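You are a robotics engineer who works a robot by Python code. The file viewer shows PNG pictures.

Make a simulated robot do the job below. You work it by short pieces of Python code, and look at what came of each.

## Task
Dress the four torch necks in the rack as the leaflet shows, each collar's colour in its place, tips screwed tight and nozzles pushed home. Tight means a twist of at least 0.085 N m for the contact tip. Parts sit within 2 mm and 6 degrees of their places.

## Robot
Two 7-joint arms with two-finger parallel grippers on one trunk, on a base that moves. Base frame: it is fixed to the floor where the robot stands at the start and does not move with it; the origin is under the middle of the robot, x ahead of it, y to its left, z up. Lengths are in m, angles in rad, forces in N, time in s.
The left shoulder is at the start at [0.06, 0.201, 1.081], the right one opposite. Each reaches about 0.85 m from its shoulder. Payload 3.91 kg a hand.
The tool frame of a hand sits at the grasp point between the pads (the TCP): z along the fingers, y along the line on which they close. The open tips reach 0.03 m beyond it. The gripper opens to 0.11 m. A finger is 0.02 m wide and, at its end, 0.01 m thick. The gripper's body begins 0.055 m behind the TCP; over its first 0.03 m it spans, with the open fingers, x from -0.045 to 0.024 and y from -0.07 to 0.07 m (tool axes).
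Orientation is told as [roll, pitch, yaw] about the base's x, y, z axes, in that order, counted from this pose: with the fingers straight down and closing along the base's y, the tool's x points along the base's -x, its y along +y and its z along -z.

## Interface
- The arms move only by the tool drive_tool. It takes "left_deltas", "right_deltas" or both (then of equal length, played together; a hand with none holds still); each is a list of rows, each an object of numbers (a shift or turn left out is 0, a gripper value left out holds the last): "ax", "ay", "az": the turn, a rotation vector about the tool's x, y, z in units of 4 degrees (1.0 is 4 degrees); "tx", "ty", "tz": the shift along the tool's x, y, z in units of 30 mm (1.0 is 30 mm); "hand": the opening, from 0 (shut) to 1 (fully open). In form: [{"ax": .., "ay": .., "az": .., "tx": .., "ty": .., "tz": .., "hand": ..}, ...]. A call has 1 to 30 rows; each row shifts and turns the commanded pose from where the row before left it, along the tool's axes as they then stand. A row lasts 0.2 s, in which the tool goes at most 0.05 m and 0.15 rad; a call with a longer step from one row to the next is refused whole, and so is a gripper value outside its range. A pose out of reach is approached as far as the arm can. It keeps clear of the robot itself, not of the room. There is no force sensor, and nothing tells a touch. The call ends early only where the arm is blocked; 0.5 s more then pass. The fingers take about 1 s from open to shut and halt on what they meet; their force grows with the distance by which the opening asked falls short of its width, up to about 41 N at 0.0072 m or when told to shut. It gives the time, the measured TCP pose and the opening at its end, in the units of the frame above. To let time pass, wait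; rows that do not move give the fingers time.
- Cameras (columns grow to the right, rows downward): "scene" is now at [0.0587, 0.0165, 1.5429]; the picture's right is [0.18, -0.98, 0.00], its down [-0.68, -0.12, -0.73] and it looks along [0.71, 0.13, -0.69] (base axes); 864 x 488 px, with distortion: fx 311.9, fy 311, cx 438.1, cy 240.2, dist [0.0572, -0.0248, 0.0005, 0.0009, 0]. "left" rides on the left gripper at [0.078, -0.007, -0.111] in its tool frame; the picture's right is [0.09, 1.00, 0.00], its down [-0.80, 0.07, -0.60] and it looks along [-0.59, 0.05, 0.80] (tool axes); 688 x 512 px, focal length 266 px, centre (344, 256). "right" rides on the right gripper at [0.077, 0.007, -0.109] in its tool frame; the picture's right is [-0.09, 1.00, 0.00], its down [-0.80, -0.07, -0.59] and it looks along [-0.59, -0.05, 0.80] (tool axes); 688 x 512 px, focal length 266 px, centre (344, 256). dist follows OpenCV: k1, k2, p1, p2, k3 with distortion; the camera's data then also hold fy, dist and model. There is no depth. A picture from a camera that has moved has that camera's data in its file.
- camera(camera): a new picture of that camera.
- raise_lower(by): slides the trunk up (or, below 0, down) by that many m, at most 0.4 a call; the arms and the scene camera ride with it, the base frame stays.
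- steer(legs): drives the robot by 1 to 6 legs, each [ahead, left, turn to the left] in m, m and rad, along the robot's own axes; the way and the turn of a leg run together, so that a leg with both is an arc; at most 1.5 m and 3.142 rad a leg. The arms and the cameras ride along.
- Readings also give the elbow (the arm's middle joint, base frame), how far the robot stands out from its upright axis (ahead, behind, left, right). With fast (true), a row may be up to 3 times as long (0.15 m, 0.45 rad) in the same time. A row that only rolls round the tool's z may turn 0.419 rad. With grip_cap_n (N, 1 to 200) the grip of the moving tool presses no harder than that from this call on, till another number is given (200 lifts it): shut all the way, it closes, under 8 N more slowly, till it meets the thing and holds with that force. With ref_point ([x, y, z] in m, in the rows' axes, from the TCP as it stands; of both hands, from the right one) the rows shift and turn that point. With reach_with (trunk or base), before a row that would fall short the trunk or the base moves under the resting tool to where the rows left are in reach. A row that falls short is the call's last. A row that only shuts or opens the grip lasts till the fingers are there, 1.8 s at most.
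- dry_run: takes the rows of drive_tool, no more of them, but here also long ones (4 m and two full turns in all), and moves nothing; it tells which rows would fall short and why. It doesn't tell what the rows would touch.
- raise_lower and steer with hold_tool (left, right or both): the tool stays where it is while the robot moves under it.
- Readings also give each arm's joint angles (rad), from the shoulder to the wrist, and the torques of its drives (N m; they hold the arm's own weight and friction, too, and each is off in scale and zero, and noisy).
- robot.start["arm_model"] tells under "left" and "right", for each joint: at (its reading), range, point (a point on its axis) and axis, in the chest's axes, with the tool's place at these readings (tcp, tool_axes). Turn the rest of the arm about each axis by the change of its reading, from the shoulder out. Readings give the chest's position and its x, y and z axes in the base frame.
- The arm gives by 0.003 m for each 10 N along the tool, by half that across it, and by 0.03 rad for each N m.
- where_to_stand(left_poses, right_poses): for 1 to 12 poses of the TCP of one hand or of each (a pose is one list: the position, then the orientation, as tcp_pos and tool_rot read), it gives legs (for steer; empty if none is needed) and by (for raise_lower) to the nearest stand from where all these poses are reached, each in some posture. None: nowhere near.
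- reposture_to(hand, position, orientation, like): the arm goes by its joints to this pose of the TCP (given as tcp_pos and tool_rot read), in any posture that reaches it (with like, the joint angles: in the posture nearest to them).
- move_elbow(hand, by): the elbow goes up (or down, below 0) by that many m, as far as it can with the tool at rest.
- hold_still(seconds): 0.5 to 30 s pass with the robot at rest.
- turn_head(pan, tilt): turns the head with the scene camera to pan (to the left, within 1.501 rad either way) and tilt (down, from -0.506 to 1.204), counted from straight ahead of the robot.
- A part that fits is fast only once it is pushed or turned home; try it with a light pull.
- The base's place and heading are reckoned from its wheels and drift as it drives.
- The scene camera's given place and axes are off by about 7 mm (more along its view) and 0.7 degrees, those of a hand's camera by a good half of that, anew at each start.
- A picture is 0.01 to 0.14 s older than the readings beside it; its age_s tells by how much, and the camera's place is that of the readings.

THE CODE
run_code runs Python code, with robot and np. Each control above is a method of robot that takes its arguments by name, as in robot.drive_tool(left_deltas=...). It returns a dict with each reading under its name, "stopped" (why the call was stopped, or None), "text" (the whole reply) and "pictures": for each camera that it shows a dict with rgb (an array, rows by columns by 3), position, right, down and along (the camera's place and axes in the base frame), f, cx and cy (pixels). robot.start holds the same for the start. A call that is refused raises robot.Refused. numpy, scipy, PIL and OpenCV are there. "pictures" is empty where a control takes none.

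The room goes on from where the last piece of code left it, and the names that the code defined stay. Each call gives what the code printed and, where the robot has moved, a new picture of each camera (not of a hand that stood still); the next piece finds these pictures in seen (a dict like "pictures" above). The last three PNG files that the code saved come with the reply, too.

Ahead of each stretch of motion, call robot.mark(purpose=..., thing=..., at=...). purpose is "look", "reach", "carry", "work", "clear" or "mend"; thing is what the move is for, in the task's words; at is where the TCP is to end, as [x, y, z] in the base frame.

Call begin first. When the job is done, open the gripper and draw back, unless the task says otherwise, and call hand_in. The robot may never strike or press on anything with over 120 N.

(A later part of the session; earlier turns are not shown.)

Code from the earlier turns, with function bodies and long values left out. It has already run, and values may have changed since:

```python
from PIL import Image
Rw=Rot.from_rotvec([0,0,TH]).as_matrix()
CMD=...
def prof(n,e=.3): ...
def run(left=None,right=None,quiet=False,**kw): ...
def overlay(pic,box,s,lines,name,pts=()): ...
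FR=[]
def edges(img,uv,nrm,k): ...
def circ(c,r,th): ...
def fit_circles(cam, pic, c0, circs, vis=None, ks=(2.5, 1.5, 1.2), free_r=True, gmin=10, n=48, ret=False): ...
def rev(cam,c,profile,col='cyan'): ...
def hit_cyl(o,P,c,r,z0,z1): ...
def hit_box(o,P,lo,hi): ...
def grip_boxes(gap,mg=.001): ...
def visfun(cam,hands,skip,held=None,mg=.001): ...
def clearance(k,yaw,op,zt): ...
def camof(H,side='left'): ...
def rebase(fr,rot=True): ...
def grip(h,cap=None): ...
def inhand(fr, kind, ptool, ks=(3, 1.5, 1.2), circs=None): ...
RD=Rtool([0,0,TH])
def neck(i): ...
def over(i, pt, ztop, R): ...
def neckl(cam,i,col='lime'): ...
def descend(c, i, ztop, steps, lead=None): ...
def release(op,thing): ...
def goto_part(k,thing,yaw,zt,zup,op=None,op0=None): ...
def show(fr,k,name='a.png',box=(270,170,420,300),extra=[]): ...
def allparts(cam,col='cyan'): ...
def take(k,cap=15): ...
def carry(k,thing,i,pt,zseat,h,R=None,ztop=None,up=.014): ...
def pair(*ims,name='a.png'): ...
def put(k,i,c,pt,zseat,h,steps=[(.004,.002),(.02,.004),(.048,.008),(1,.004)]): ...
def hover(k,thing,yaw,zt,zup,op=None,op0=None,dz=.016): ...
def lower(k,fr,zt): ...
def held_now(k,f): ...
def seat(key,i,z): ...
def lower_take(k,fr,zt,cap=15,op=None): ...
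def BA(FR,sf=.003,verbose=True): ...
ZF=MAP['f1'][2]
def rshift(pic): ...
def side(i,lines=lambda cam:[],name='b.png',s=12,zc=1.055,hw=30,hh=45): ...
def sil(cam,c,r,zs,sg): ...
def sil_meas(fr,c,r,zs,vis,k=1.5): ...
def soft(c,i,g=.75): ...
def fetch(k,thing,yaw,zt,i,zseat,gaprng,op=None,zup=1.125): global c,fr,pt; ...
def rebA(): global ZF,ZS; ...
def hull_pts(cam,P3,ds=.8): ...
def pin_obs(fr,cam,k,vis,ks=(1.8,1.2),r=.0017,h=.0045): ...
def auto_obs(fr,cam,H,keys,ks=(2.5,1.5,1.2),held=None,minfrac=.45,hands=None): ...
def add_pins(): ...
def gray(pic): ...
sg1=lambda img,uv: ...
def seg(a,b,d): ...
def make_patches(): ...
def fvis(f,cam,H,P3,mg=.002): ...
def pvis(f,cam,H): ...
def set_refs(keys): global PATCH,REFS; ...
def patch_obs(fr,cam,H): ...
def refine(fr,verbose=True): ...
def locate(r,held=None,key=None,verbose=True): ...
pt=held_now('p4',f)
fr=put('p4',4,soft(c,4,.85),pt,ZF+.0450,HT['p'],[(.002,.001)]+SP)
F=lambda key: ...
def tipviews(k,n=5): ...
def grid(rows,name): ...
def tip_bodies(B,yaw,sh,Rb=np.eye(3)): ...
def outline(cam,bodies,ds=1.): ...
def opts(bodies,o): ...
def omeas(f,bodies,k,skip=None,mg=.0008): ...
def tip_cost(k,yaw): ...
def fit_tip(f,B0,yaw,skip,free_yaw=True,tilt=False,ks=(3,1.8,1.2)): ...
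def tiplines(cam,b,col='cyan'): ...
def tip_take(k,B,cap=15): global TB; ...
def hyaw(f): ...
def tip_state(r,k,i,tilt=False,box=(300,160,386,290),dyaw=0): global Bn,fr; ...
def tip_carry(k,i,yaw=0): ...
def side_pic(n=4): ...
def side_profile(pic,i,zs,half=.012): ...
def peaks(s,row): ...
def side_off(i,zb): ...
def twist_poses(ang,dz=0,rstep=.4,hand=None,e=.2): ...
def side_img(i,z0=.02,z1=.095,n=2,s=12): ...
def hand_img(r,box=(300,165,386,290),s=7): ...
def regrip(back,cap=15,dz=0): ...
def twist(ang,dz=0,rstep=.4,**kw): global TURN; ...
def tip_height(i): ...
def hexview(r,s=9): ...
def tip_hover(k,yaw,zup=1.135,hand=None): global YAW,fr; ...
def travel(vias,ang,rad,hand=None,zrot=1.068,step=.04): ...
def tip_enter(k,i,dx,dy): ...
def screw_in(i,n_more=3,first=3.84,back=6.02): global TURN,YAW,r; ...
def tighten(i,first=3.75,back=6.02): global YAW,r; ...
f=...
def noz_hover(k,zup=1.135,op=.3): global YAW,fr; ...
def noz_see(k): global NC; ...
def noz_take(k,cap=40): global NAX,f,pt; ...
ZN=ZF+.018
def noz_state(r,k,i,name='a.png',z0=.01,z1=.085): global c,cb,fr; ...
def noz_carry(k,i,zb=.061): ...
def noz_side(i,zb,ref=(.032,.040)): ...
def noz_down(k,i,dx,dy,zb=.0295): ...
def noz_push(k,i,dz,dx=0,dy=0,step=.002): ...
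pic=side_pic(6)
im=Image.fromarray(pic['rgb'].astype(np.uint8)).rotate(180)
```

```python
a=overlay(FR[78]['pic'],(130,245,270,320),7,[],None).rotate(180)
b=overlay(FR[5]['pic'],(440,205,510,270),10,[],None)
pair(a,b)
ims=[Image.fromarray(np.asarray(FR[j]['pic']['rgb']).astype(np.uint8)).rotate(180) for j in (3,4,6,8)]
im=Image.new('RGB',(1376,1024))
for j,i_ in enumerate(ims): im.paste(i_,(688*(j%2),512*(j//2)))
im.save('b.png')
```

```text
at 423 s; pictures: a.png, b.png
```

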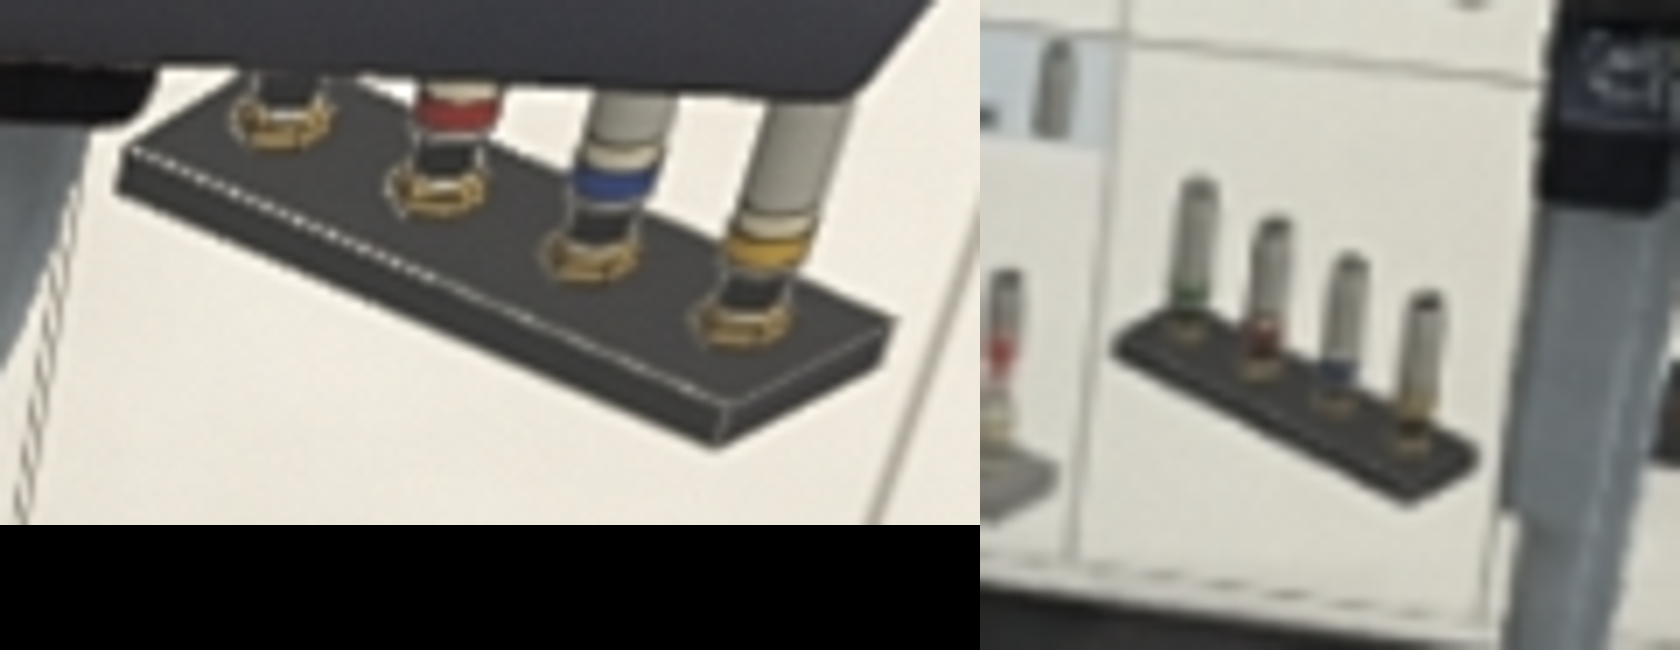

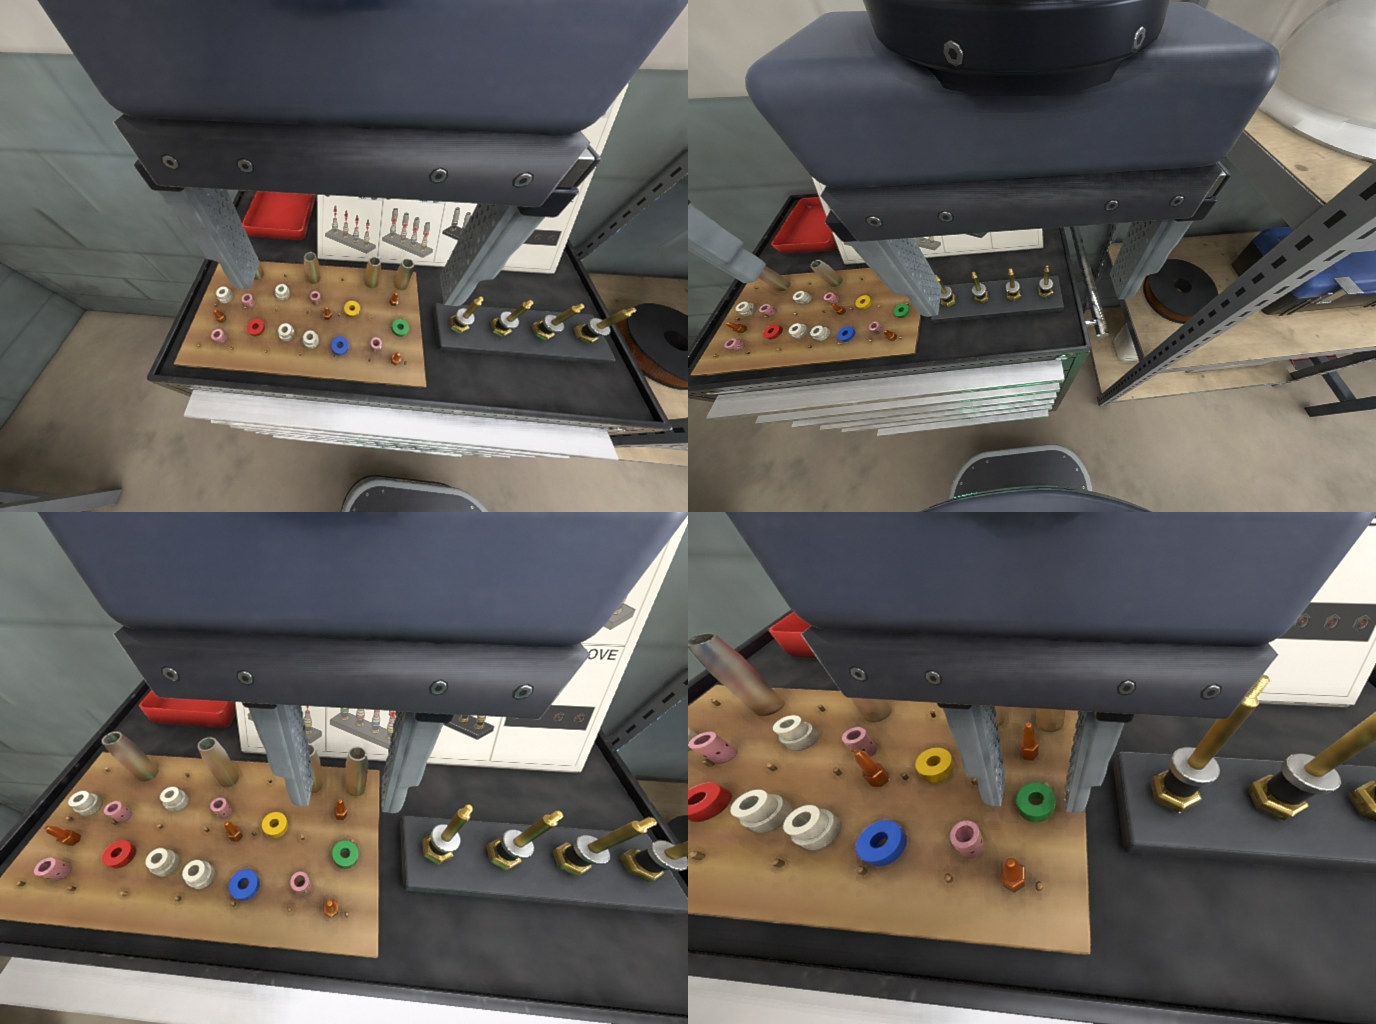

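```python
r=noz_push('n4',4,.005,-.1,.1)
```

```text
left t 423.6 tcp [0.6737, -0.1912, 1.085] err mm [ 0.1 -0.3  6.3] rot [-0.003, -0.005, 0.174] gap 0.0225 tq [-3.64, -11.24, 1.52, -2.4, -0.05, 0.15, 0.0] stopped None
l424 n 0 39 chi 1.2 sd [0.17 0.12 0.19] hand-cmd mm(W) [-0.38 -0.34  5.18] mrad [-2.7 -2.8 -3.1] out {}
top off axis [0.87 0.17] bottom off [ 1.16 -0.21] bottom above flange 24.98 slip [-0.78  0.08  0.  ] [0.0082 0.0082] (0.6979166666666666, 0.1250969655411519)
noise 1.1
at 424 s; pictures: scene, left, a.png
```

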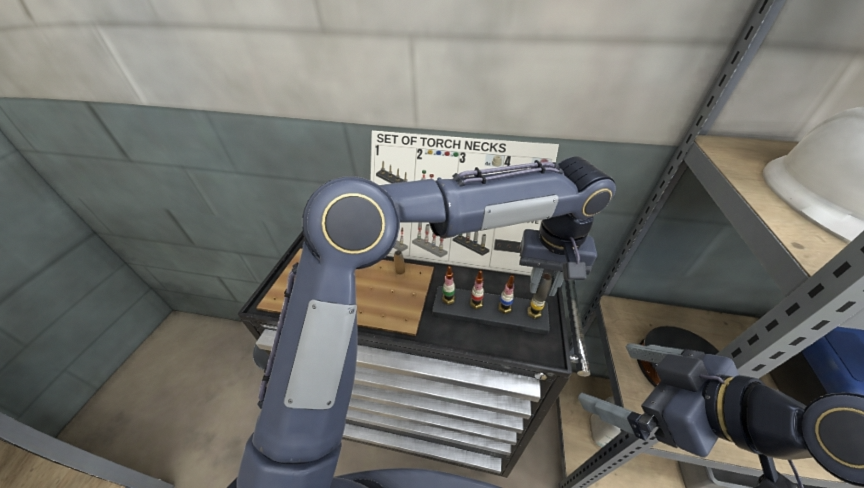

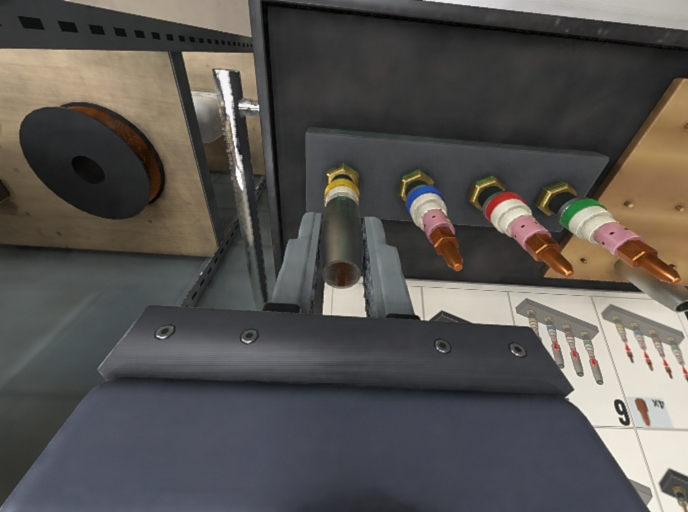

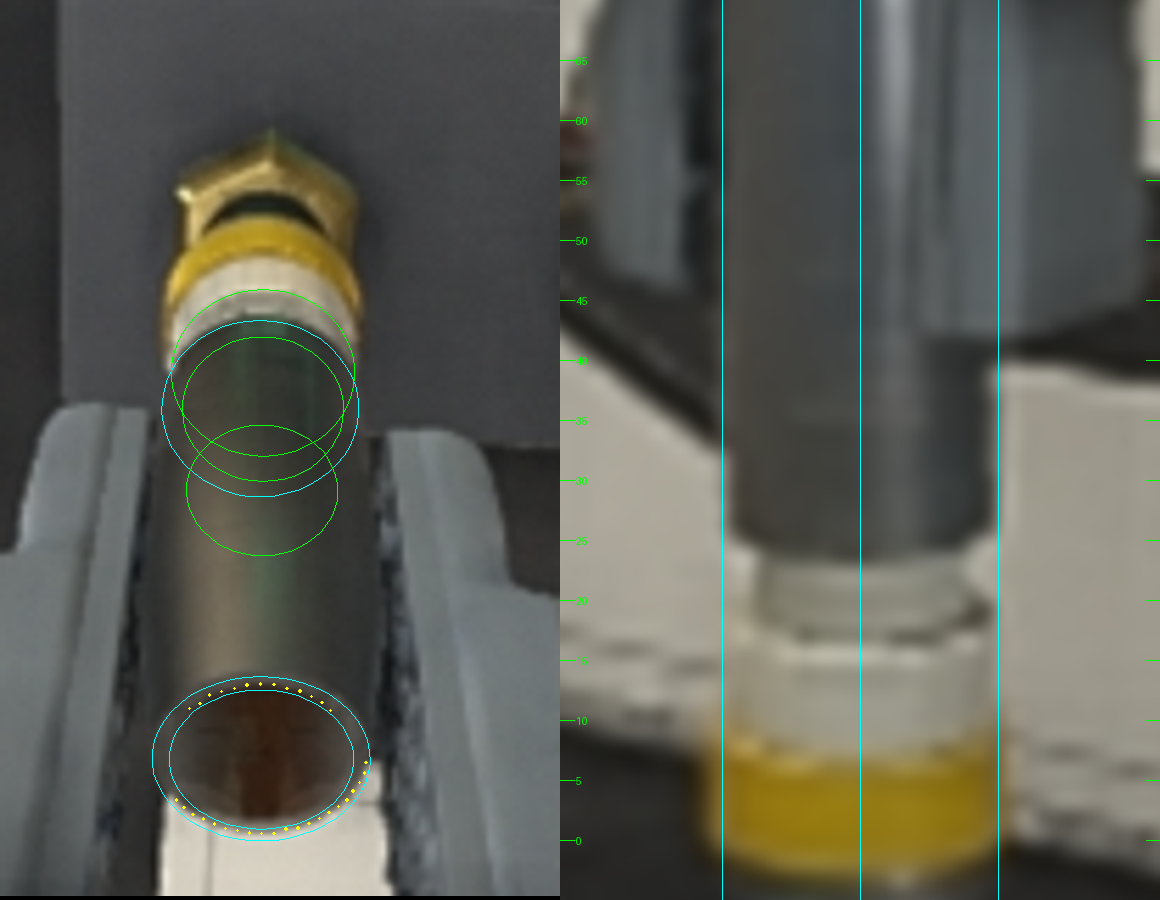

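```python
r=noz_push('n4',4,.0105,step=.0025)
```

```text
left t 424.9 tcp [0.6751, -0.1918, 1.0769] err mm [ 1.5 -0.9  8.7] rot [-0.002, -0.005, 0.172] gap 0.0225 tq [-3.22, -7.63, 0.62, -0.32, 0.28, 0.16, -0.04] stopped None
l425 n 0 40 chi 1.33 sd [0.18 0.11 0.18] hand-cmd mm(W) [-0.82 -0.61  8.53] mrad [-1.7 -2.8 -4. ] out {}
top off axis [-0.3  -0.19] bottom off [-0.01 -0.51] bottom above flange 17.83 slip [-0.05 -0.    0.  ] [0.009  0.0075] (0.7083333333333334, 0.09410247943455353)
noise 1.1
at 425 s; pictures: scene, left, a.png
```

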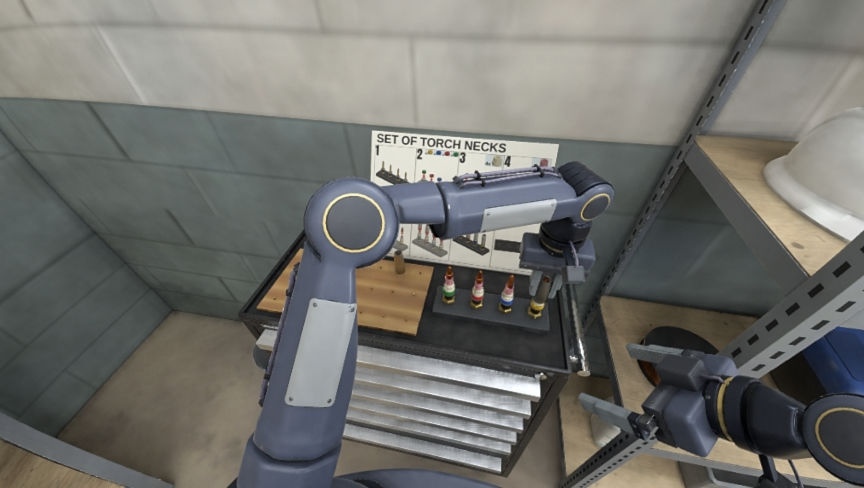

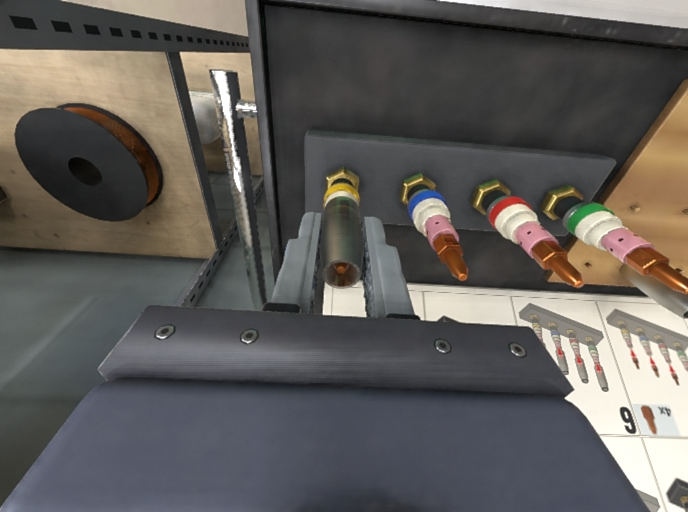

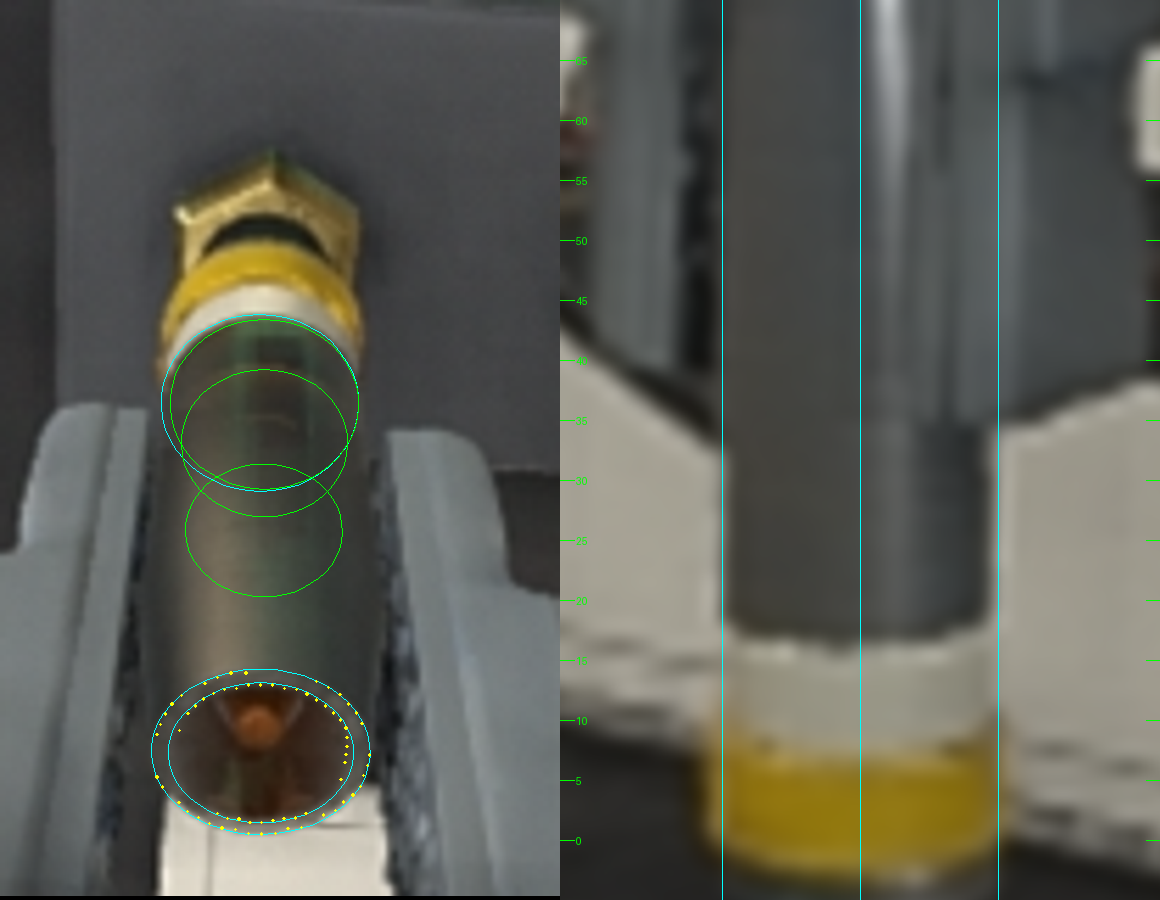

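```python
r=noz_push('n4',4,-.0100,step=.004)
```

```text
left t 425.8 tcp [0.6753, -0.1917, 1.0768] err mm [ 1.7 -0.8 -1.4] rot [-0.002, -0.001, 0.171] gap 0.0225 tq [-5.49, -18.99, 3.74, -6.05, -0.03, 0.61, -0.11] stopped None
l426 n 0 39 chi 1.31 sd [0.25 0.14 0.22] hand-cmd mm(W) [-0.42 -0.39 -1.57] mrad [-1.3  3.3 -3.8] out {}
top off axis [ 0.17 -0.01] bottom off [ 0.08 -0.3 ] bottom above flange 17.74 slip [-0.05 -0.04 -0.  ] [0.0089 0.0075] (0.7708333333333334, 0.10249578307383392)
noise 1.9
at 426 s; pictures: scene, a.png
```

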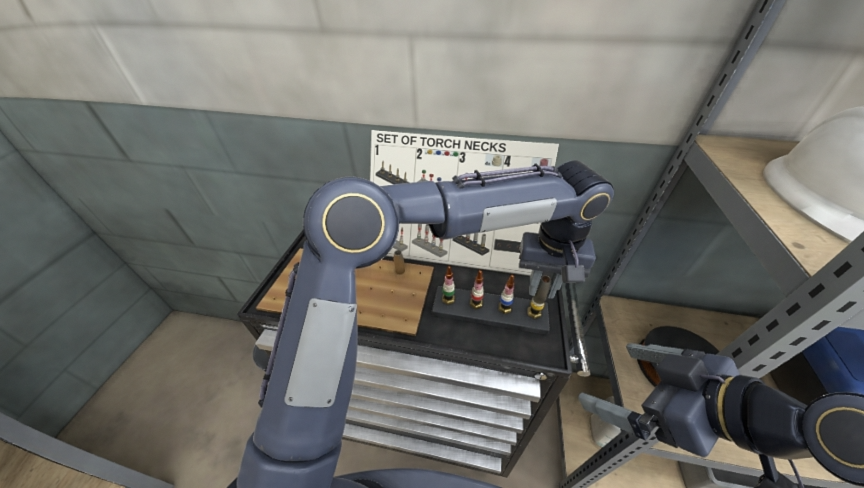

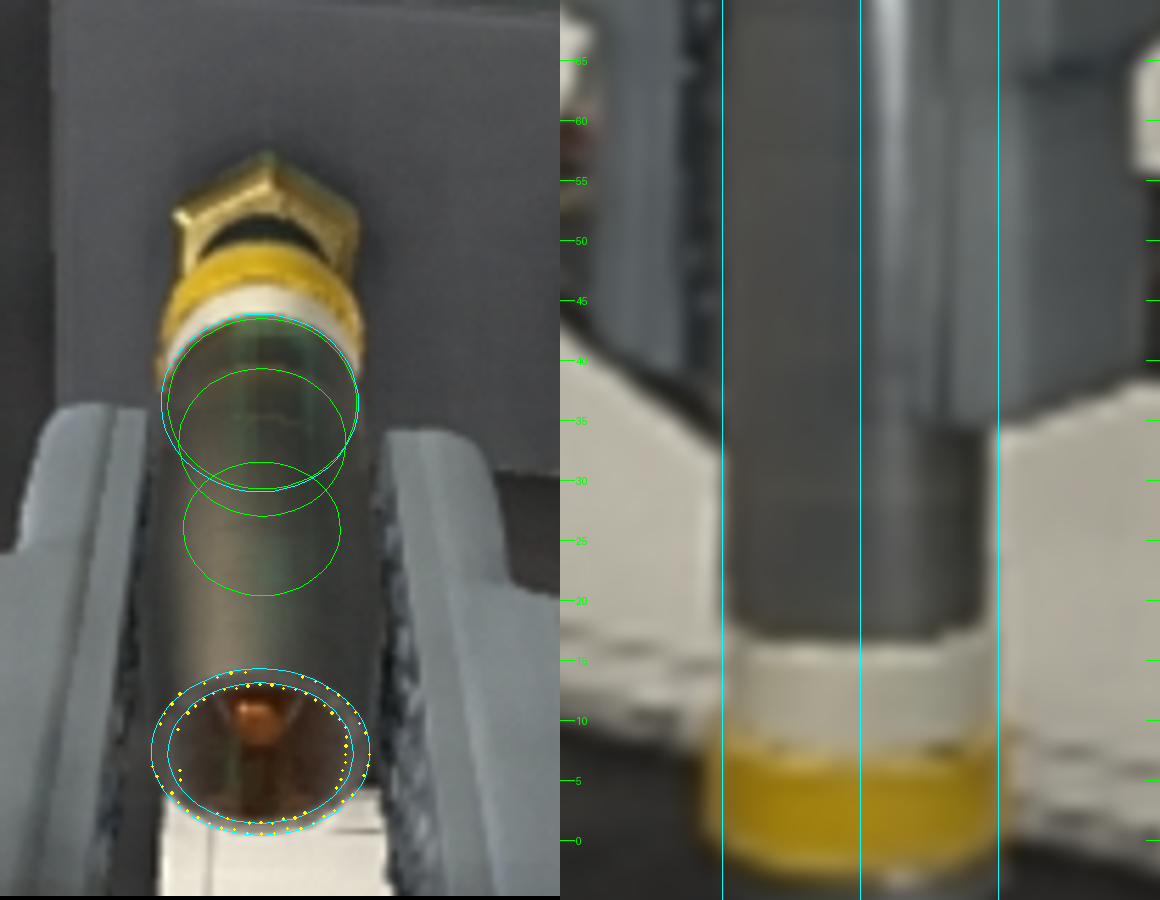

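```python
release(.3,'nozzle'); seat('N4',4,ZN+.062)
noz_hover('n3',zup=1.145)
pair(Image.open('a.png').copy(),side_img(4,-.005,.09,n=2,s=9))
```

```text
left t 430.7 tcp [0.6855, 0.1276, 1.0672] err mm [-0.5  1.3  1.6] rot [0.0, 0.0, 0.171] gap 0.0326 tq [-5.82, -14.65, 3.5, -5.27, 0.0, 0.11, 0.04] stopped None
l431 n 3 0 chi 0.45 sd [0.22 0.23 0.34] hand-cmd mm(W) [-0.2   0.93  1.67] mrad [-1.9  1.8 -3.8] out {}
nozzle off map [-0.21 -0.01  0.  ] [0.0092 0.0074] (0.8854166666666666, 0.07938732131925019) in tool [-0.0001 -0.0009  0.0377]
noise 1.1
at 431 s; pictures: scene, left, a.png
```

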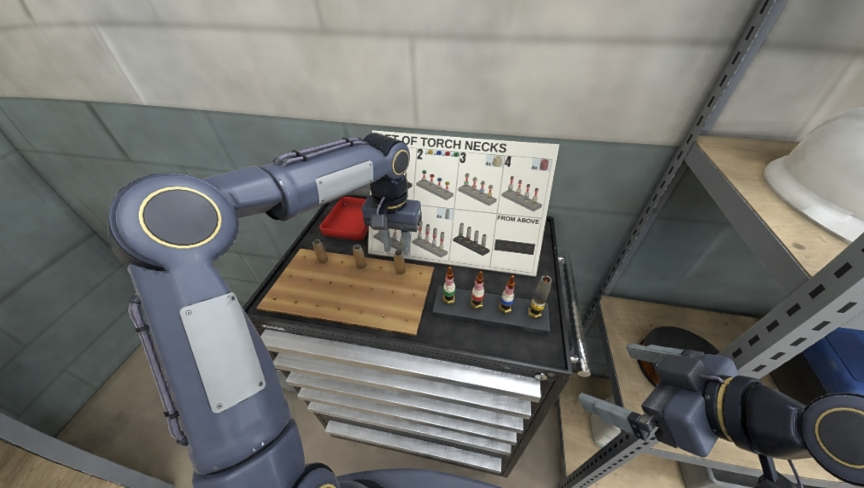

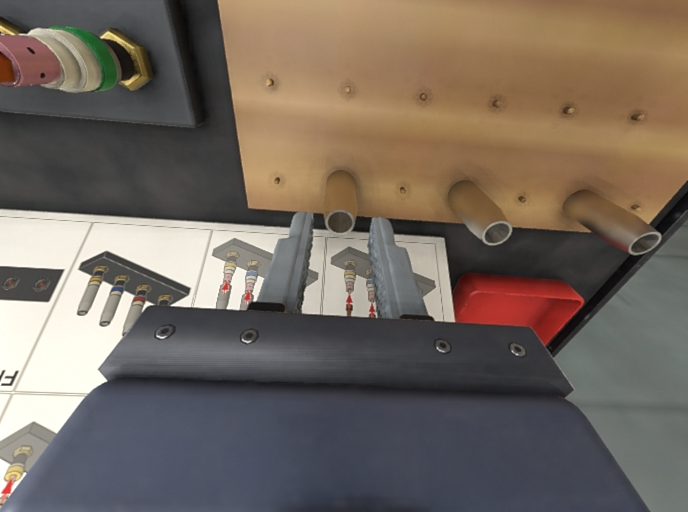

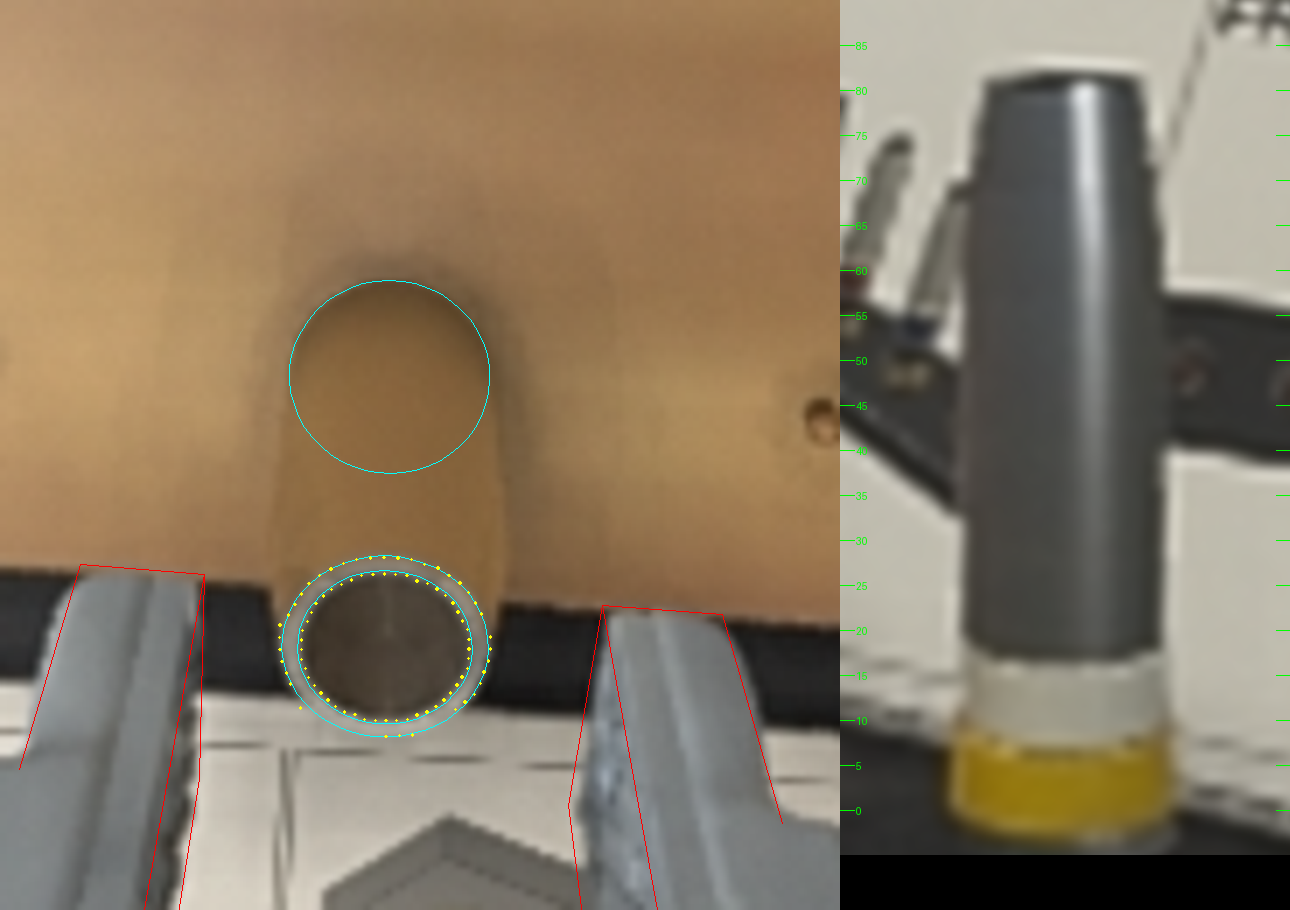

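```python
im=noz_take('n3'); im.save('b.png')
if .0215<f['S']['left_finger_gap']<.0235 and np.abs(pt[:2]).max()<.002:
    noz_carry('n3',3); noz_side(3,cb[2]-ZF)
```

```text
left t 433.4 tcp [0.687, 0.1246, 1.0169] err mm [ 0.8 -0.7  1. ] rot [0.001, -0.006, 0.171] gap 0.0227 tq [-5.91, -15.03, 3.69, -5.07, 0.02, -0.01, 0.04] stopped None
l433 n 1 12 chi 0.51 sd [0.1  0.13 0.14] hand-cmd mm(W) [0.06 0.67 0.81] mrad [ 1.9 -4.  -3. ] out {}
in hand [ 0.      0.0001 -0.0129] moved [ 0.16 -0.18  0.  ] [0.009  0.0074] (0.8125, 0.06422999095288276)
axis in tool [ 0.004  -0.0019  1.    ]
left t 437.7 tcp [0.6615, -0.1316, 1.1205] err mm [-0.3  0.8  1.4] rot [0.001, -0.006, 0.171] gap 0.0227 tq [-4.67, -15.42, 3.67, -5.19, 0.1, -0.08, -0.06] stopped None
l438 n 0 47 chi 1.21 sd [0.18 0.24 0.16] hand-cmd mm(W) [-0.45  0.79  0.14] mrad [ 3.2 -4.9 -2.2] out {}
top off axis [-0.61  0.75] bottom off [-0.56  0.82] bottom above flange 61.14 slip [ 0.1  -0.01 -0.  ] [0.0089 0.0089] (0.8541666666666666, 0.09137598981020988)
noise 2.3
noise 2.2
ref [(-13.1, 18), (-7.3, 62), (8.3, 68), (10.6, 23), (12.6, 32)]
white [(-11.3, 9), (-9.2, 36), (7.5, 16), (10.6, 24)]
noz [(-13.6, 24), (-12.5, 17), (-10.3, 89), (12.1, 13)]
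noz2 [(-10.1, 65), (12.7, 73)]
hand camera says 0.98 [-0.6943  0.7197  0.    ]
at 438 s; pictures: scene, left, b.png, a.png
```

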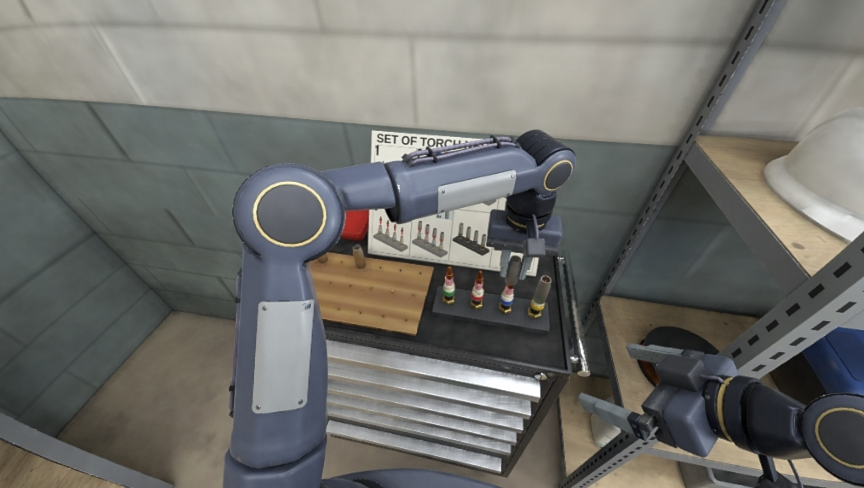

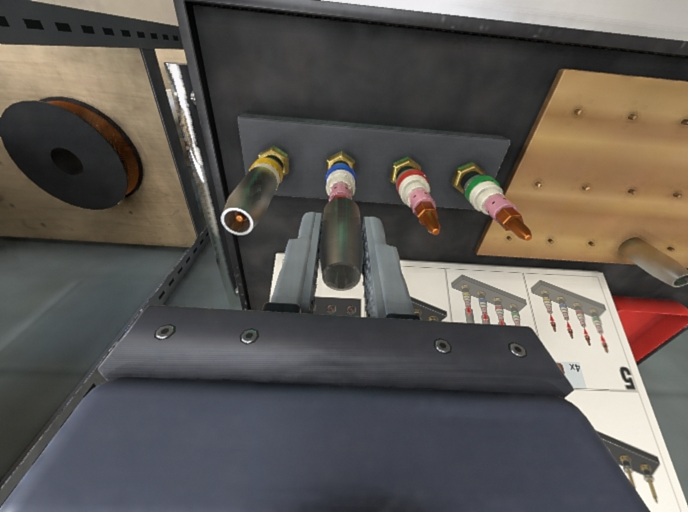

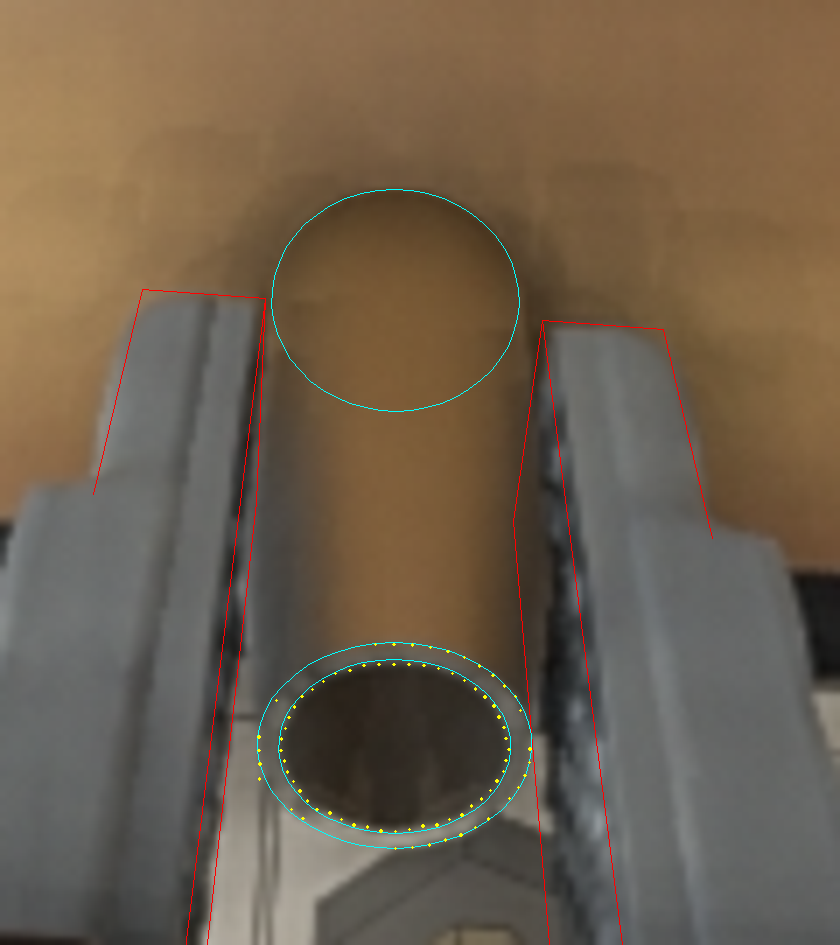

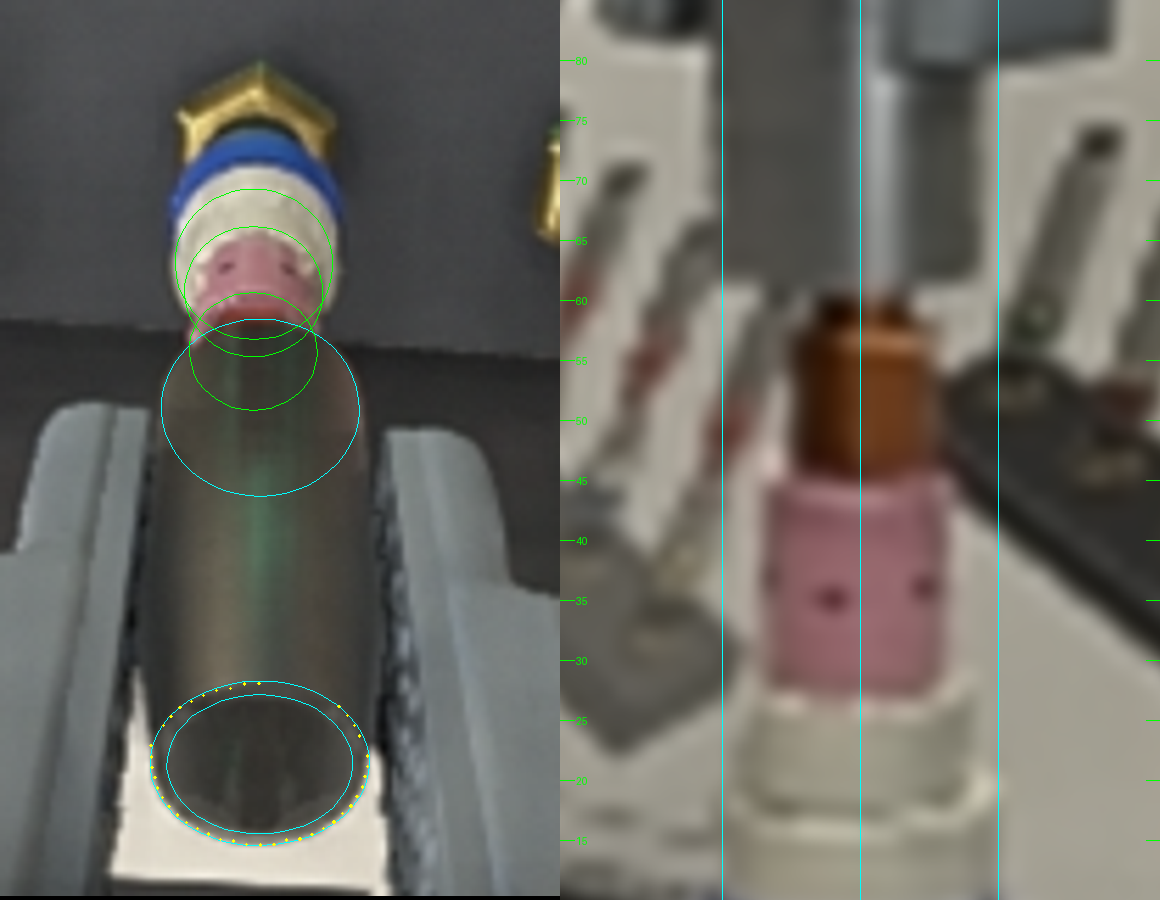

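```python
def noz_home(k,i,dx,dy):
    global r
    p,R=CMD['left']; d=Rw@np.array([dx,dy,0])*1e-3; z0=cb[2]-ZF-(fr['H'][0][2]-p[2])   # commanded height of the rim
    zs=[z0-.002,z0-.006,.049,.044,.039,.035,.0315,.0285,.0255,.0225,.0195,.017]
    robot.mark(purpose='work',thing='nozzle',at=[float(v) for v in over(i,pt,ZN+.062,RD)])
    r=run(left=[(p+d*min(1,(j+1)/2)+[0,0,z-z0],R,None) for j,z in enumerate(zs)])
    lag=r['left_tcp_pos'][2]-CMD['left'][0][2]
    if lag<.0082 and not r['stopped']:
        r=run(left=[(p+d+[0,0,z-z0],R,None) for z in(.0145,.012,.0103,.0092,.0092)])
    noz_state(r,k,i,z0=-.005,z1=.07)
noz_home('n3',3,.55,-.8)
```

```text
left t 440.4 tcp [0.6615, -0.1331, 1.08] err mm [-1.   0.   4.9] rot [0.002, -0.009, 0.174] gap 0.0227 tq [-4.02, -10.08, 2.08, -2.69, 0.16, -0.24, -0.01] stopped None
left t 441.5 tcp [0.6635, -0.1324, 1.0754] err mm [1.  0.7 8.1] rot [0.0, -0.009, 0.174] gap 0.0227 tq [-3.94, -6.94, 1.21, -0.89, 0.3, -0.24, 0.04] stopped None
l442 n 0 49 chi 1.36 sd [0.14 0.16 0.13] hand-cmd mm(W) [-0.29  0.5   8.58] mrad [ 1.4 -6.1 -1.9] out {}
top off axis [ 1.03 -0.48] bottom off [ 1.16 -0.51] bottom above flange 17.78 slip [-0.84 -0.16  0.  ] [0.0082 0.0082] (0.75, 0.0931853504752689)
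noise 2.1
at 442 s; pictures: scene, left, a.png
```

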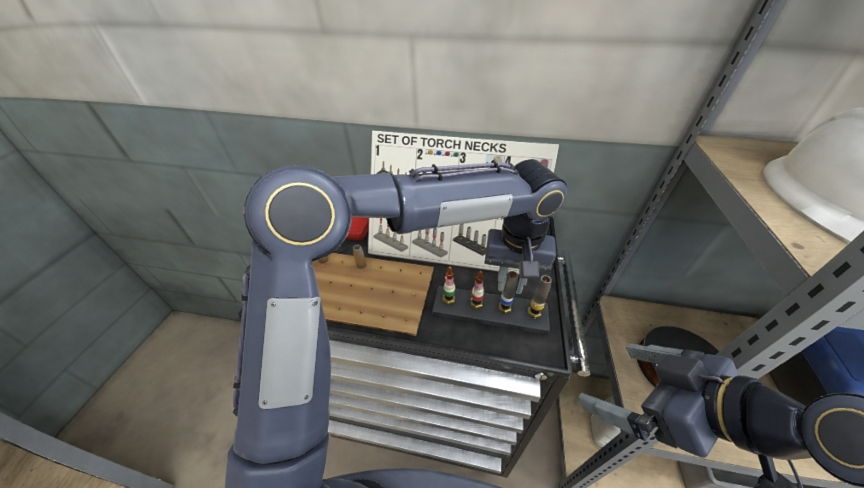

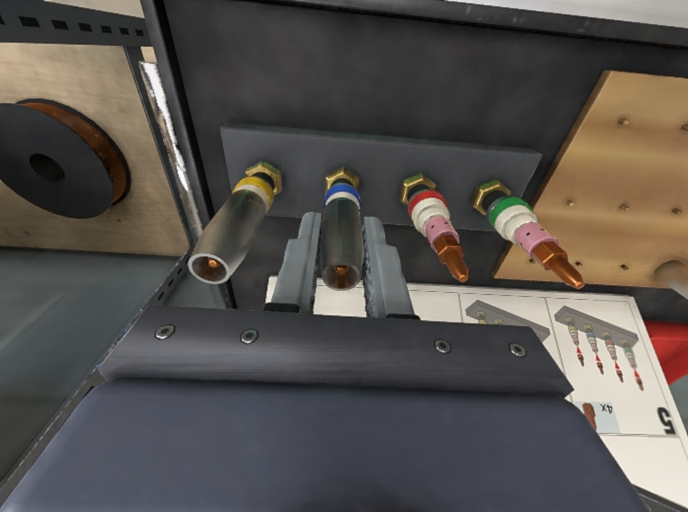

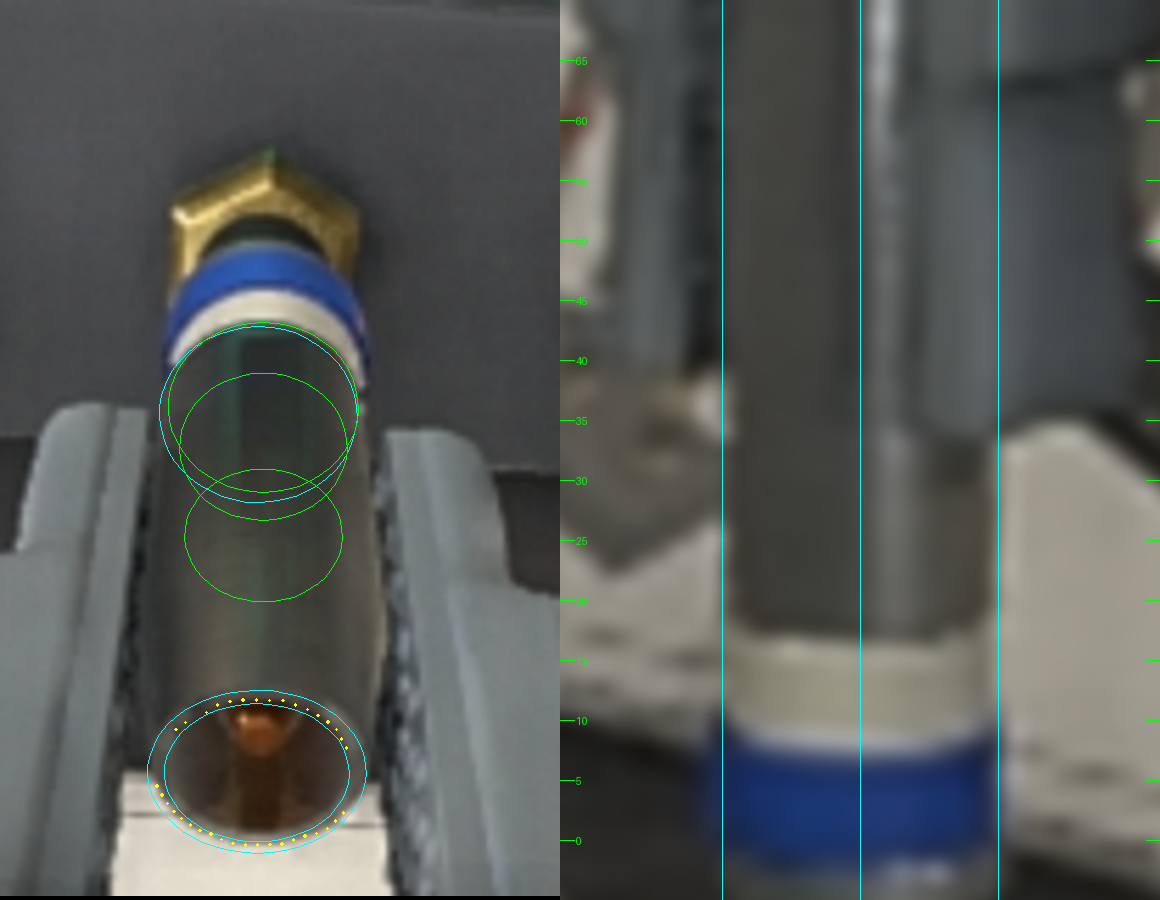

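```python
def noz_leave(k,i):
    z0=cb[2]; lag=fr['H'][0][2]-CMD['left'][0][2]
    noz_push(k,i,-(lag+.0011),step=.004)
    if abs(cb[2]-z0)>.0005 or abs(cb[2]-ZN)>.0007: print('MOVED'); return False
    release(.3,'nozzle'); seat('N%d'%i,i,ZN+.062); return True
if noz_leave('n3',3):
    noz_hover('n2',zup=1.145)
    pair(Image.open('a.png').copy(),side_img(3,-.005,.09,n=2,s=9))
```

```text
left t 442.4 tcp [0.6637, -0.1324, 1.0754] err mm [ 1.2  0.7 -1.5] rot [0.002, -0.007, 0.174] gap 0.0227 tq [-5.79, -16.34, 4.24, -5.64, 0.03, -0.09, -0.05] stopped None
l442 n 0 48 chi 1.33 sd [0.13 0.15 0.12] hand-cmd mm(W) [-0.28  0.59 -1.04] mrad [ 1.5 -3.6 -2.1] out {}
top off axis [ 0.23 -0.23] bottom off [ 0.21 -0.26] bottom above flange 17.84 slip [-0.01 -0.    0.  ] [0.0089 0.0074] (0.8229166666666666, 0.11681303281769428)
noise 1.8
left t 447.2 tcp [0.668, 0.2247, 1.0658] err mm [0.2 0.  0.2] rot [0.002, -0.005, 0.173] gap 0.0326 tq [-5.43, -15.15, 3.38, -5.42, -0.08, 0.05, 0.02] stopped None
l447 n 2 17 chi 0.72 sd [0.15 0.22 0.09] hand-cmd mm(W) [0.09 0.46 0.17] mrad [ 0.  -4.4 -4.1] out {'n1': [0.1, 0.4], 'n2': [0.2, 0.4]}
nozzle off map [-0.27 -0.17  0.  ] [0.0091 0.0074] (0.9375, 0.0866353174476781) in tool [ 0.0005 -0.0006  0.0362]
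noise 1.5
at 447 s; pictures: scene, left, a.png
```

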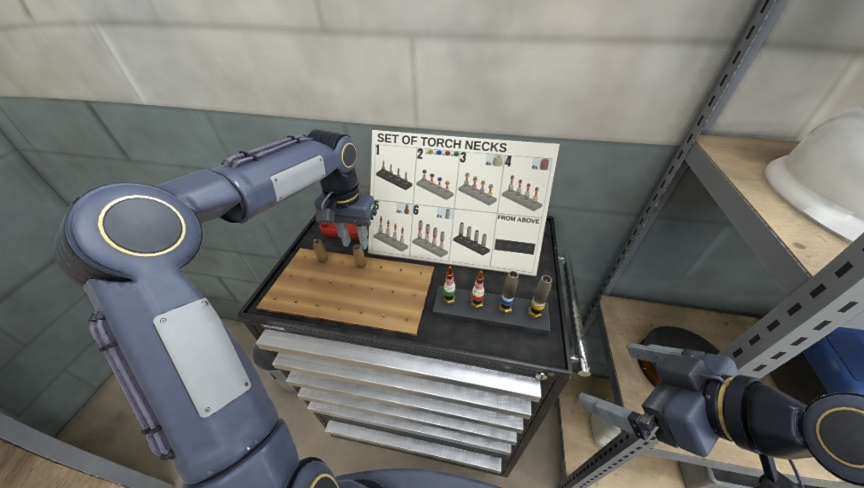

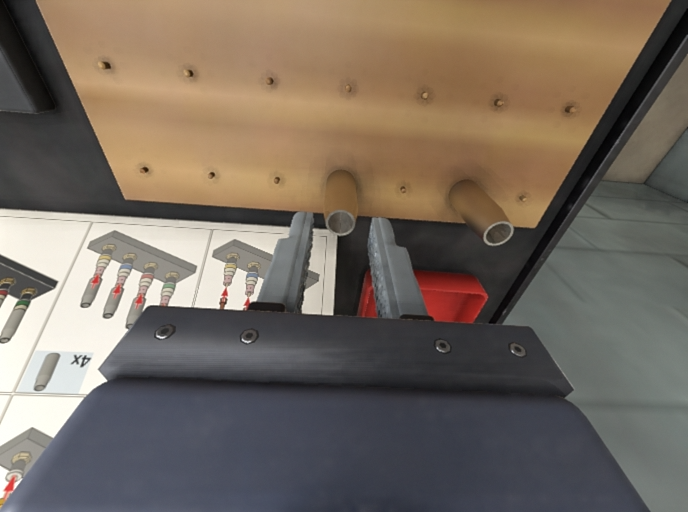

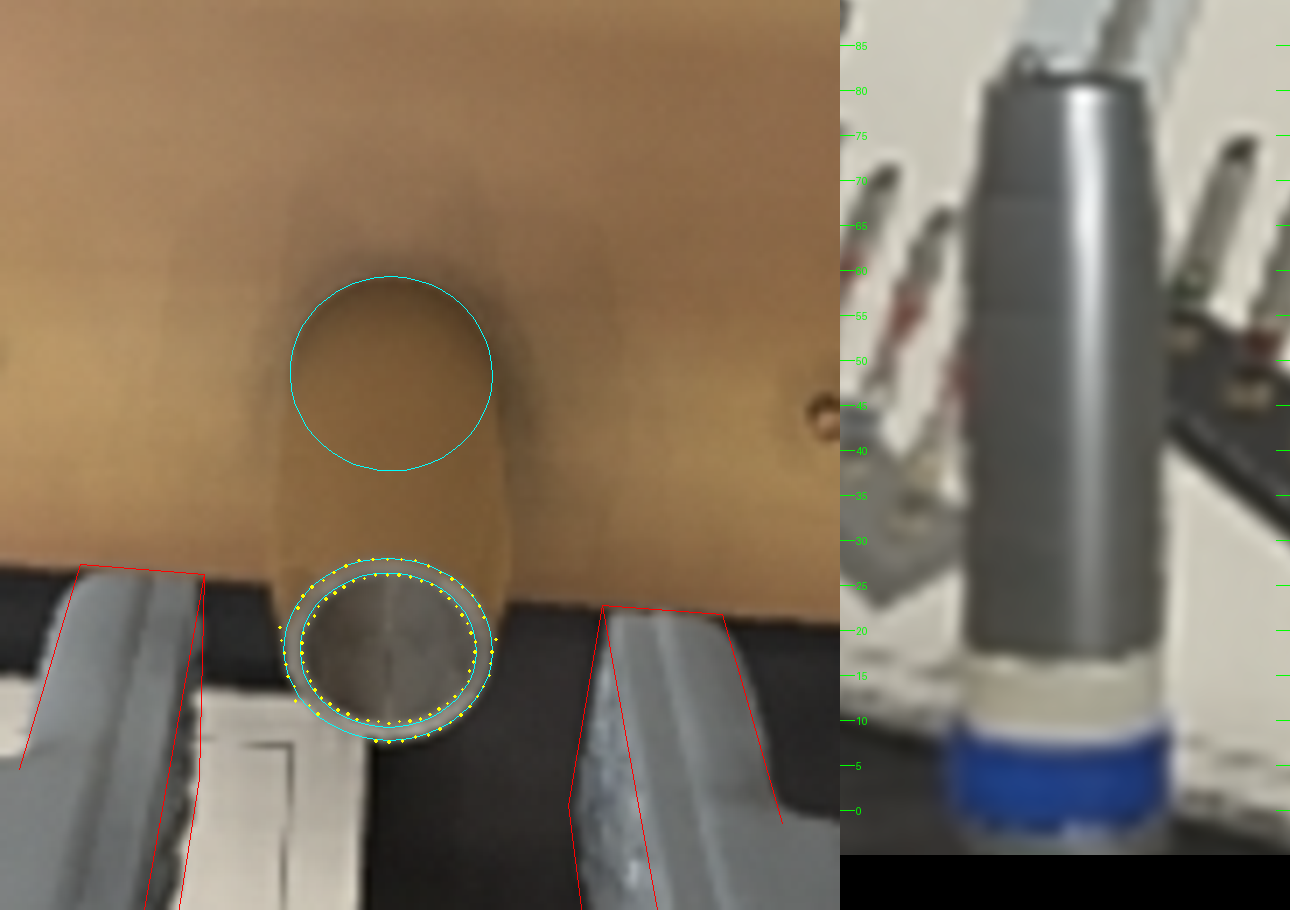

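```python
im=noz_take('n2')
if .0215<f['S']['left_finger_gap']<.0235 and np.abs(pt[:2]).max()<.002:
    noz_carry('n2',2); noz_side(2,cb[2]-ZF)
else: im.save('b.png')
```

```text
left t 449.8 tcp [0.6693, 0.2244, 1.0197] err mm [1.7 0.4 2.3] rot [0.002, -0.003, 0.173] gap 0.0227 tq [-5.27, -15.6, 3.62, -5.13, -0.07, -0.06, 0.0] stopped None
l450 n 1 9 chi 0.35 sd [0.12 0.15 0.08] hand-cmd mm(W) [ 0.63 -0.27  2.63] mrad [ 2.1 -2.  -2.9] out {}
in hand [ 0.0004  0.0011 -0.0095] moved [0.13 0.32 0.  ] [0.0082 0.0082] (0.8333333333333334, 0.13931320986658216)
axis in tool [ 0.002  -0.0021  1.    ]
left t 454.1 tcp [0.6524, -0.0741, 1.1235] err mm [0.8 0.2 1.1] rot [0.002, -0.003, 0.173] gap 0.0227 tq [-4.72, -14.41, 3.62, -5.27, 0.08, -0.1, -0.07] stopped None
l454 n 0 50 chi 1.02 sd [0.16 0.19 0.09] hand-cmd mm(W) [0.08 0.12 0.3 ] mrad [ 2.7 -2.2 -2.2] out {}
top off axis [ 0.39 -0.84] bottom off [ 0.4 -0.8] bottom above flange 61.3 slip [-0.33 -0.93 -0.  ] [0.0089 0.0075] (0.7083333333333334, 0.10904984579468996)
noise 5.8
noise 2.3
ref [(-13.5, 24), (8.7, 38), (13.5, 17)]
white [(-9.3, 57), (7.1, 15), (10.3, 12), (13.0, 11)]
noz [(-13.6, 18), (7.9, 9), (11.0, 100), (13.5, 35)]
noz2 [(-13.4, 11), (-11.4, 54), (10.8, 74)]
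hand camera says -0.83 [-0.7657  0.6432  0.    ]
at 454 s; pictures: scene, left, a.png
```

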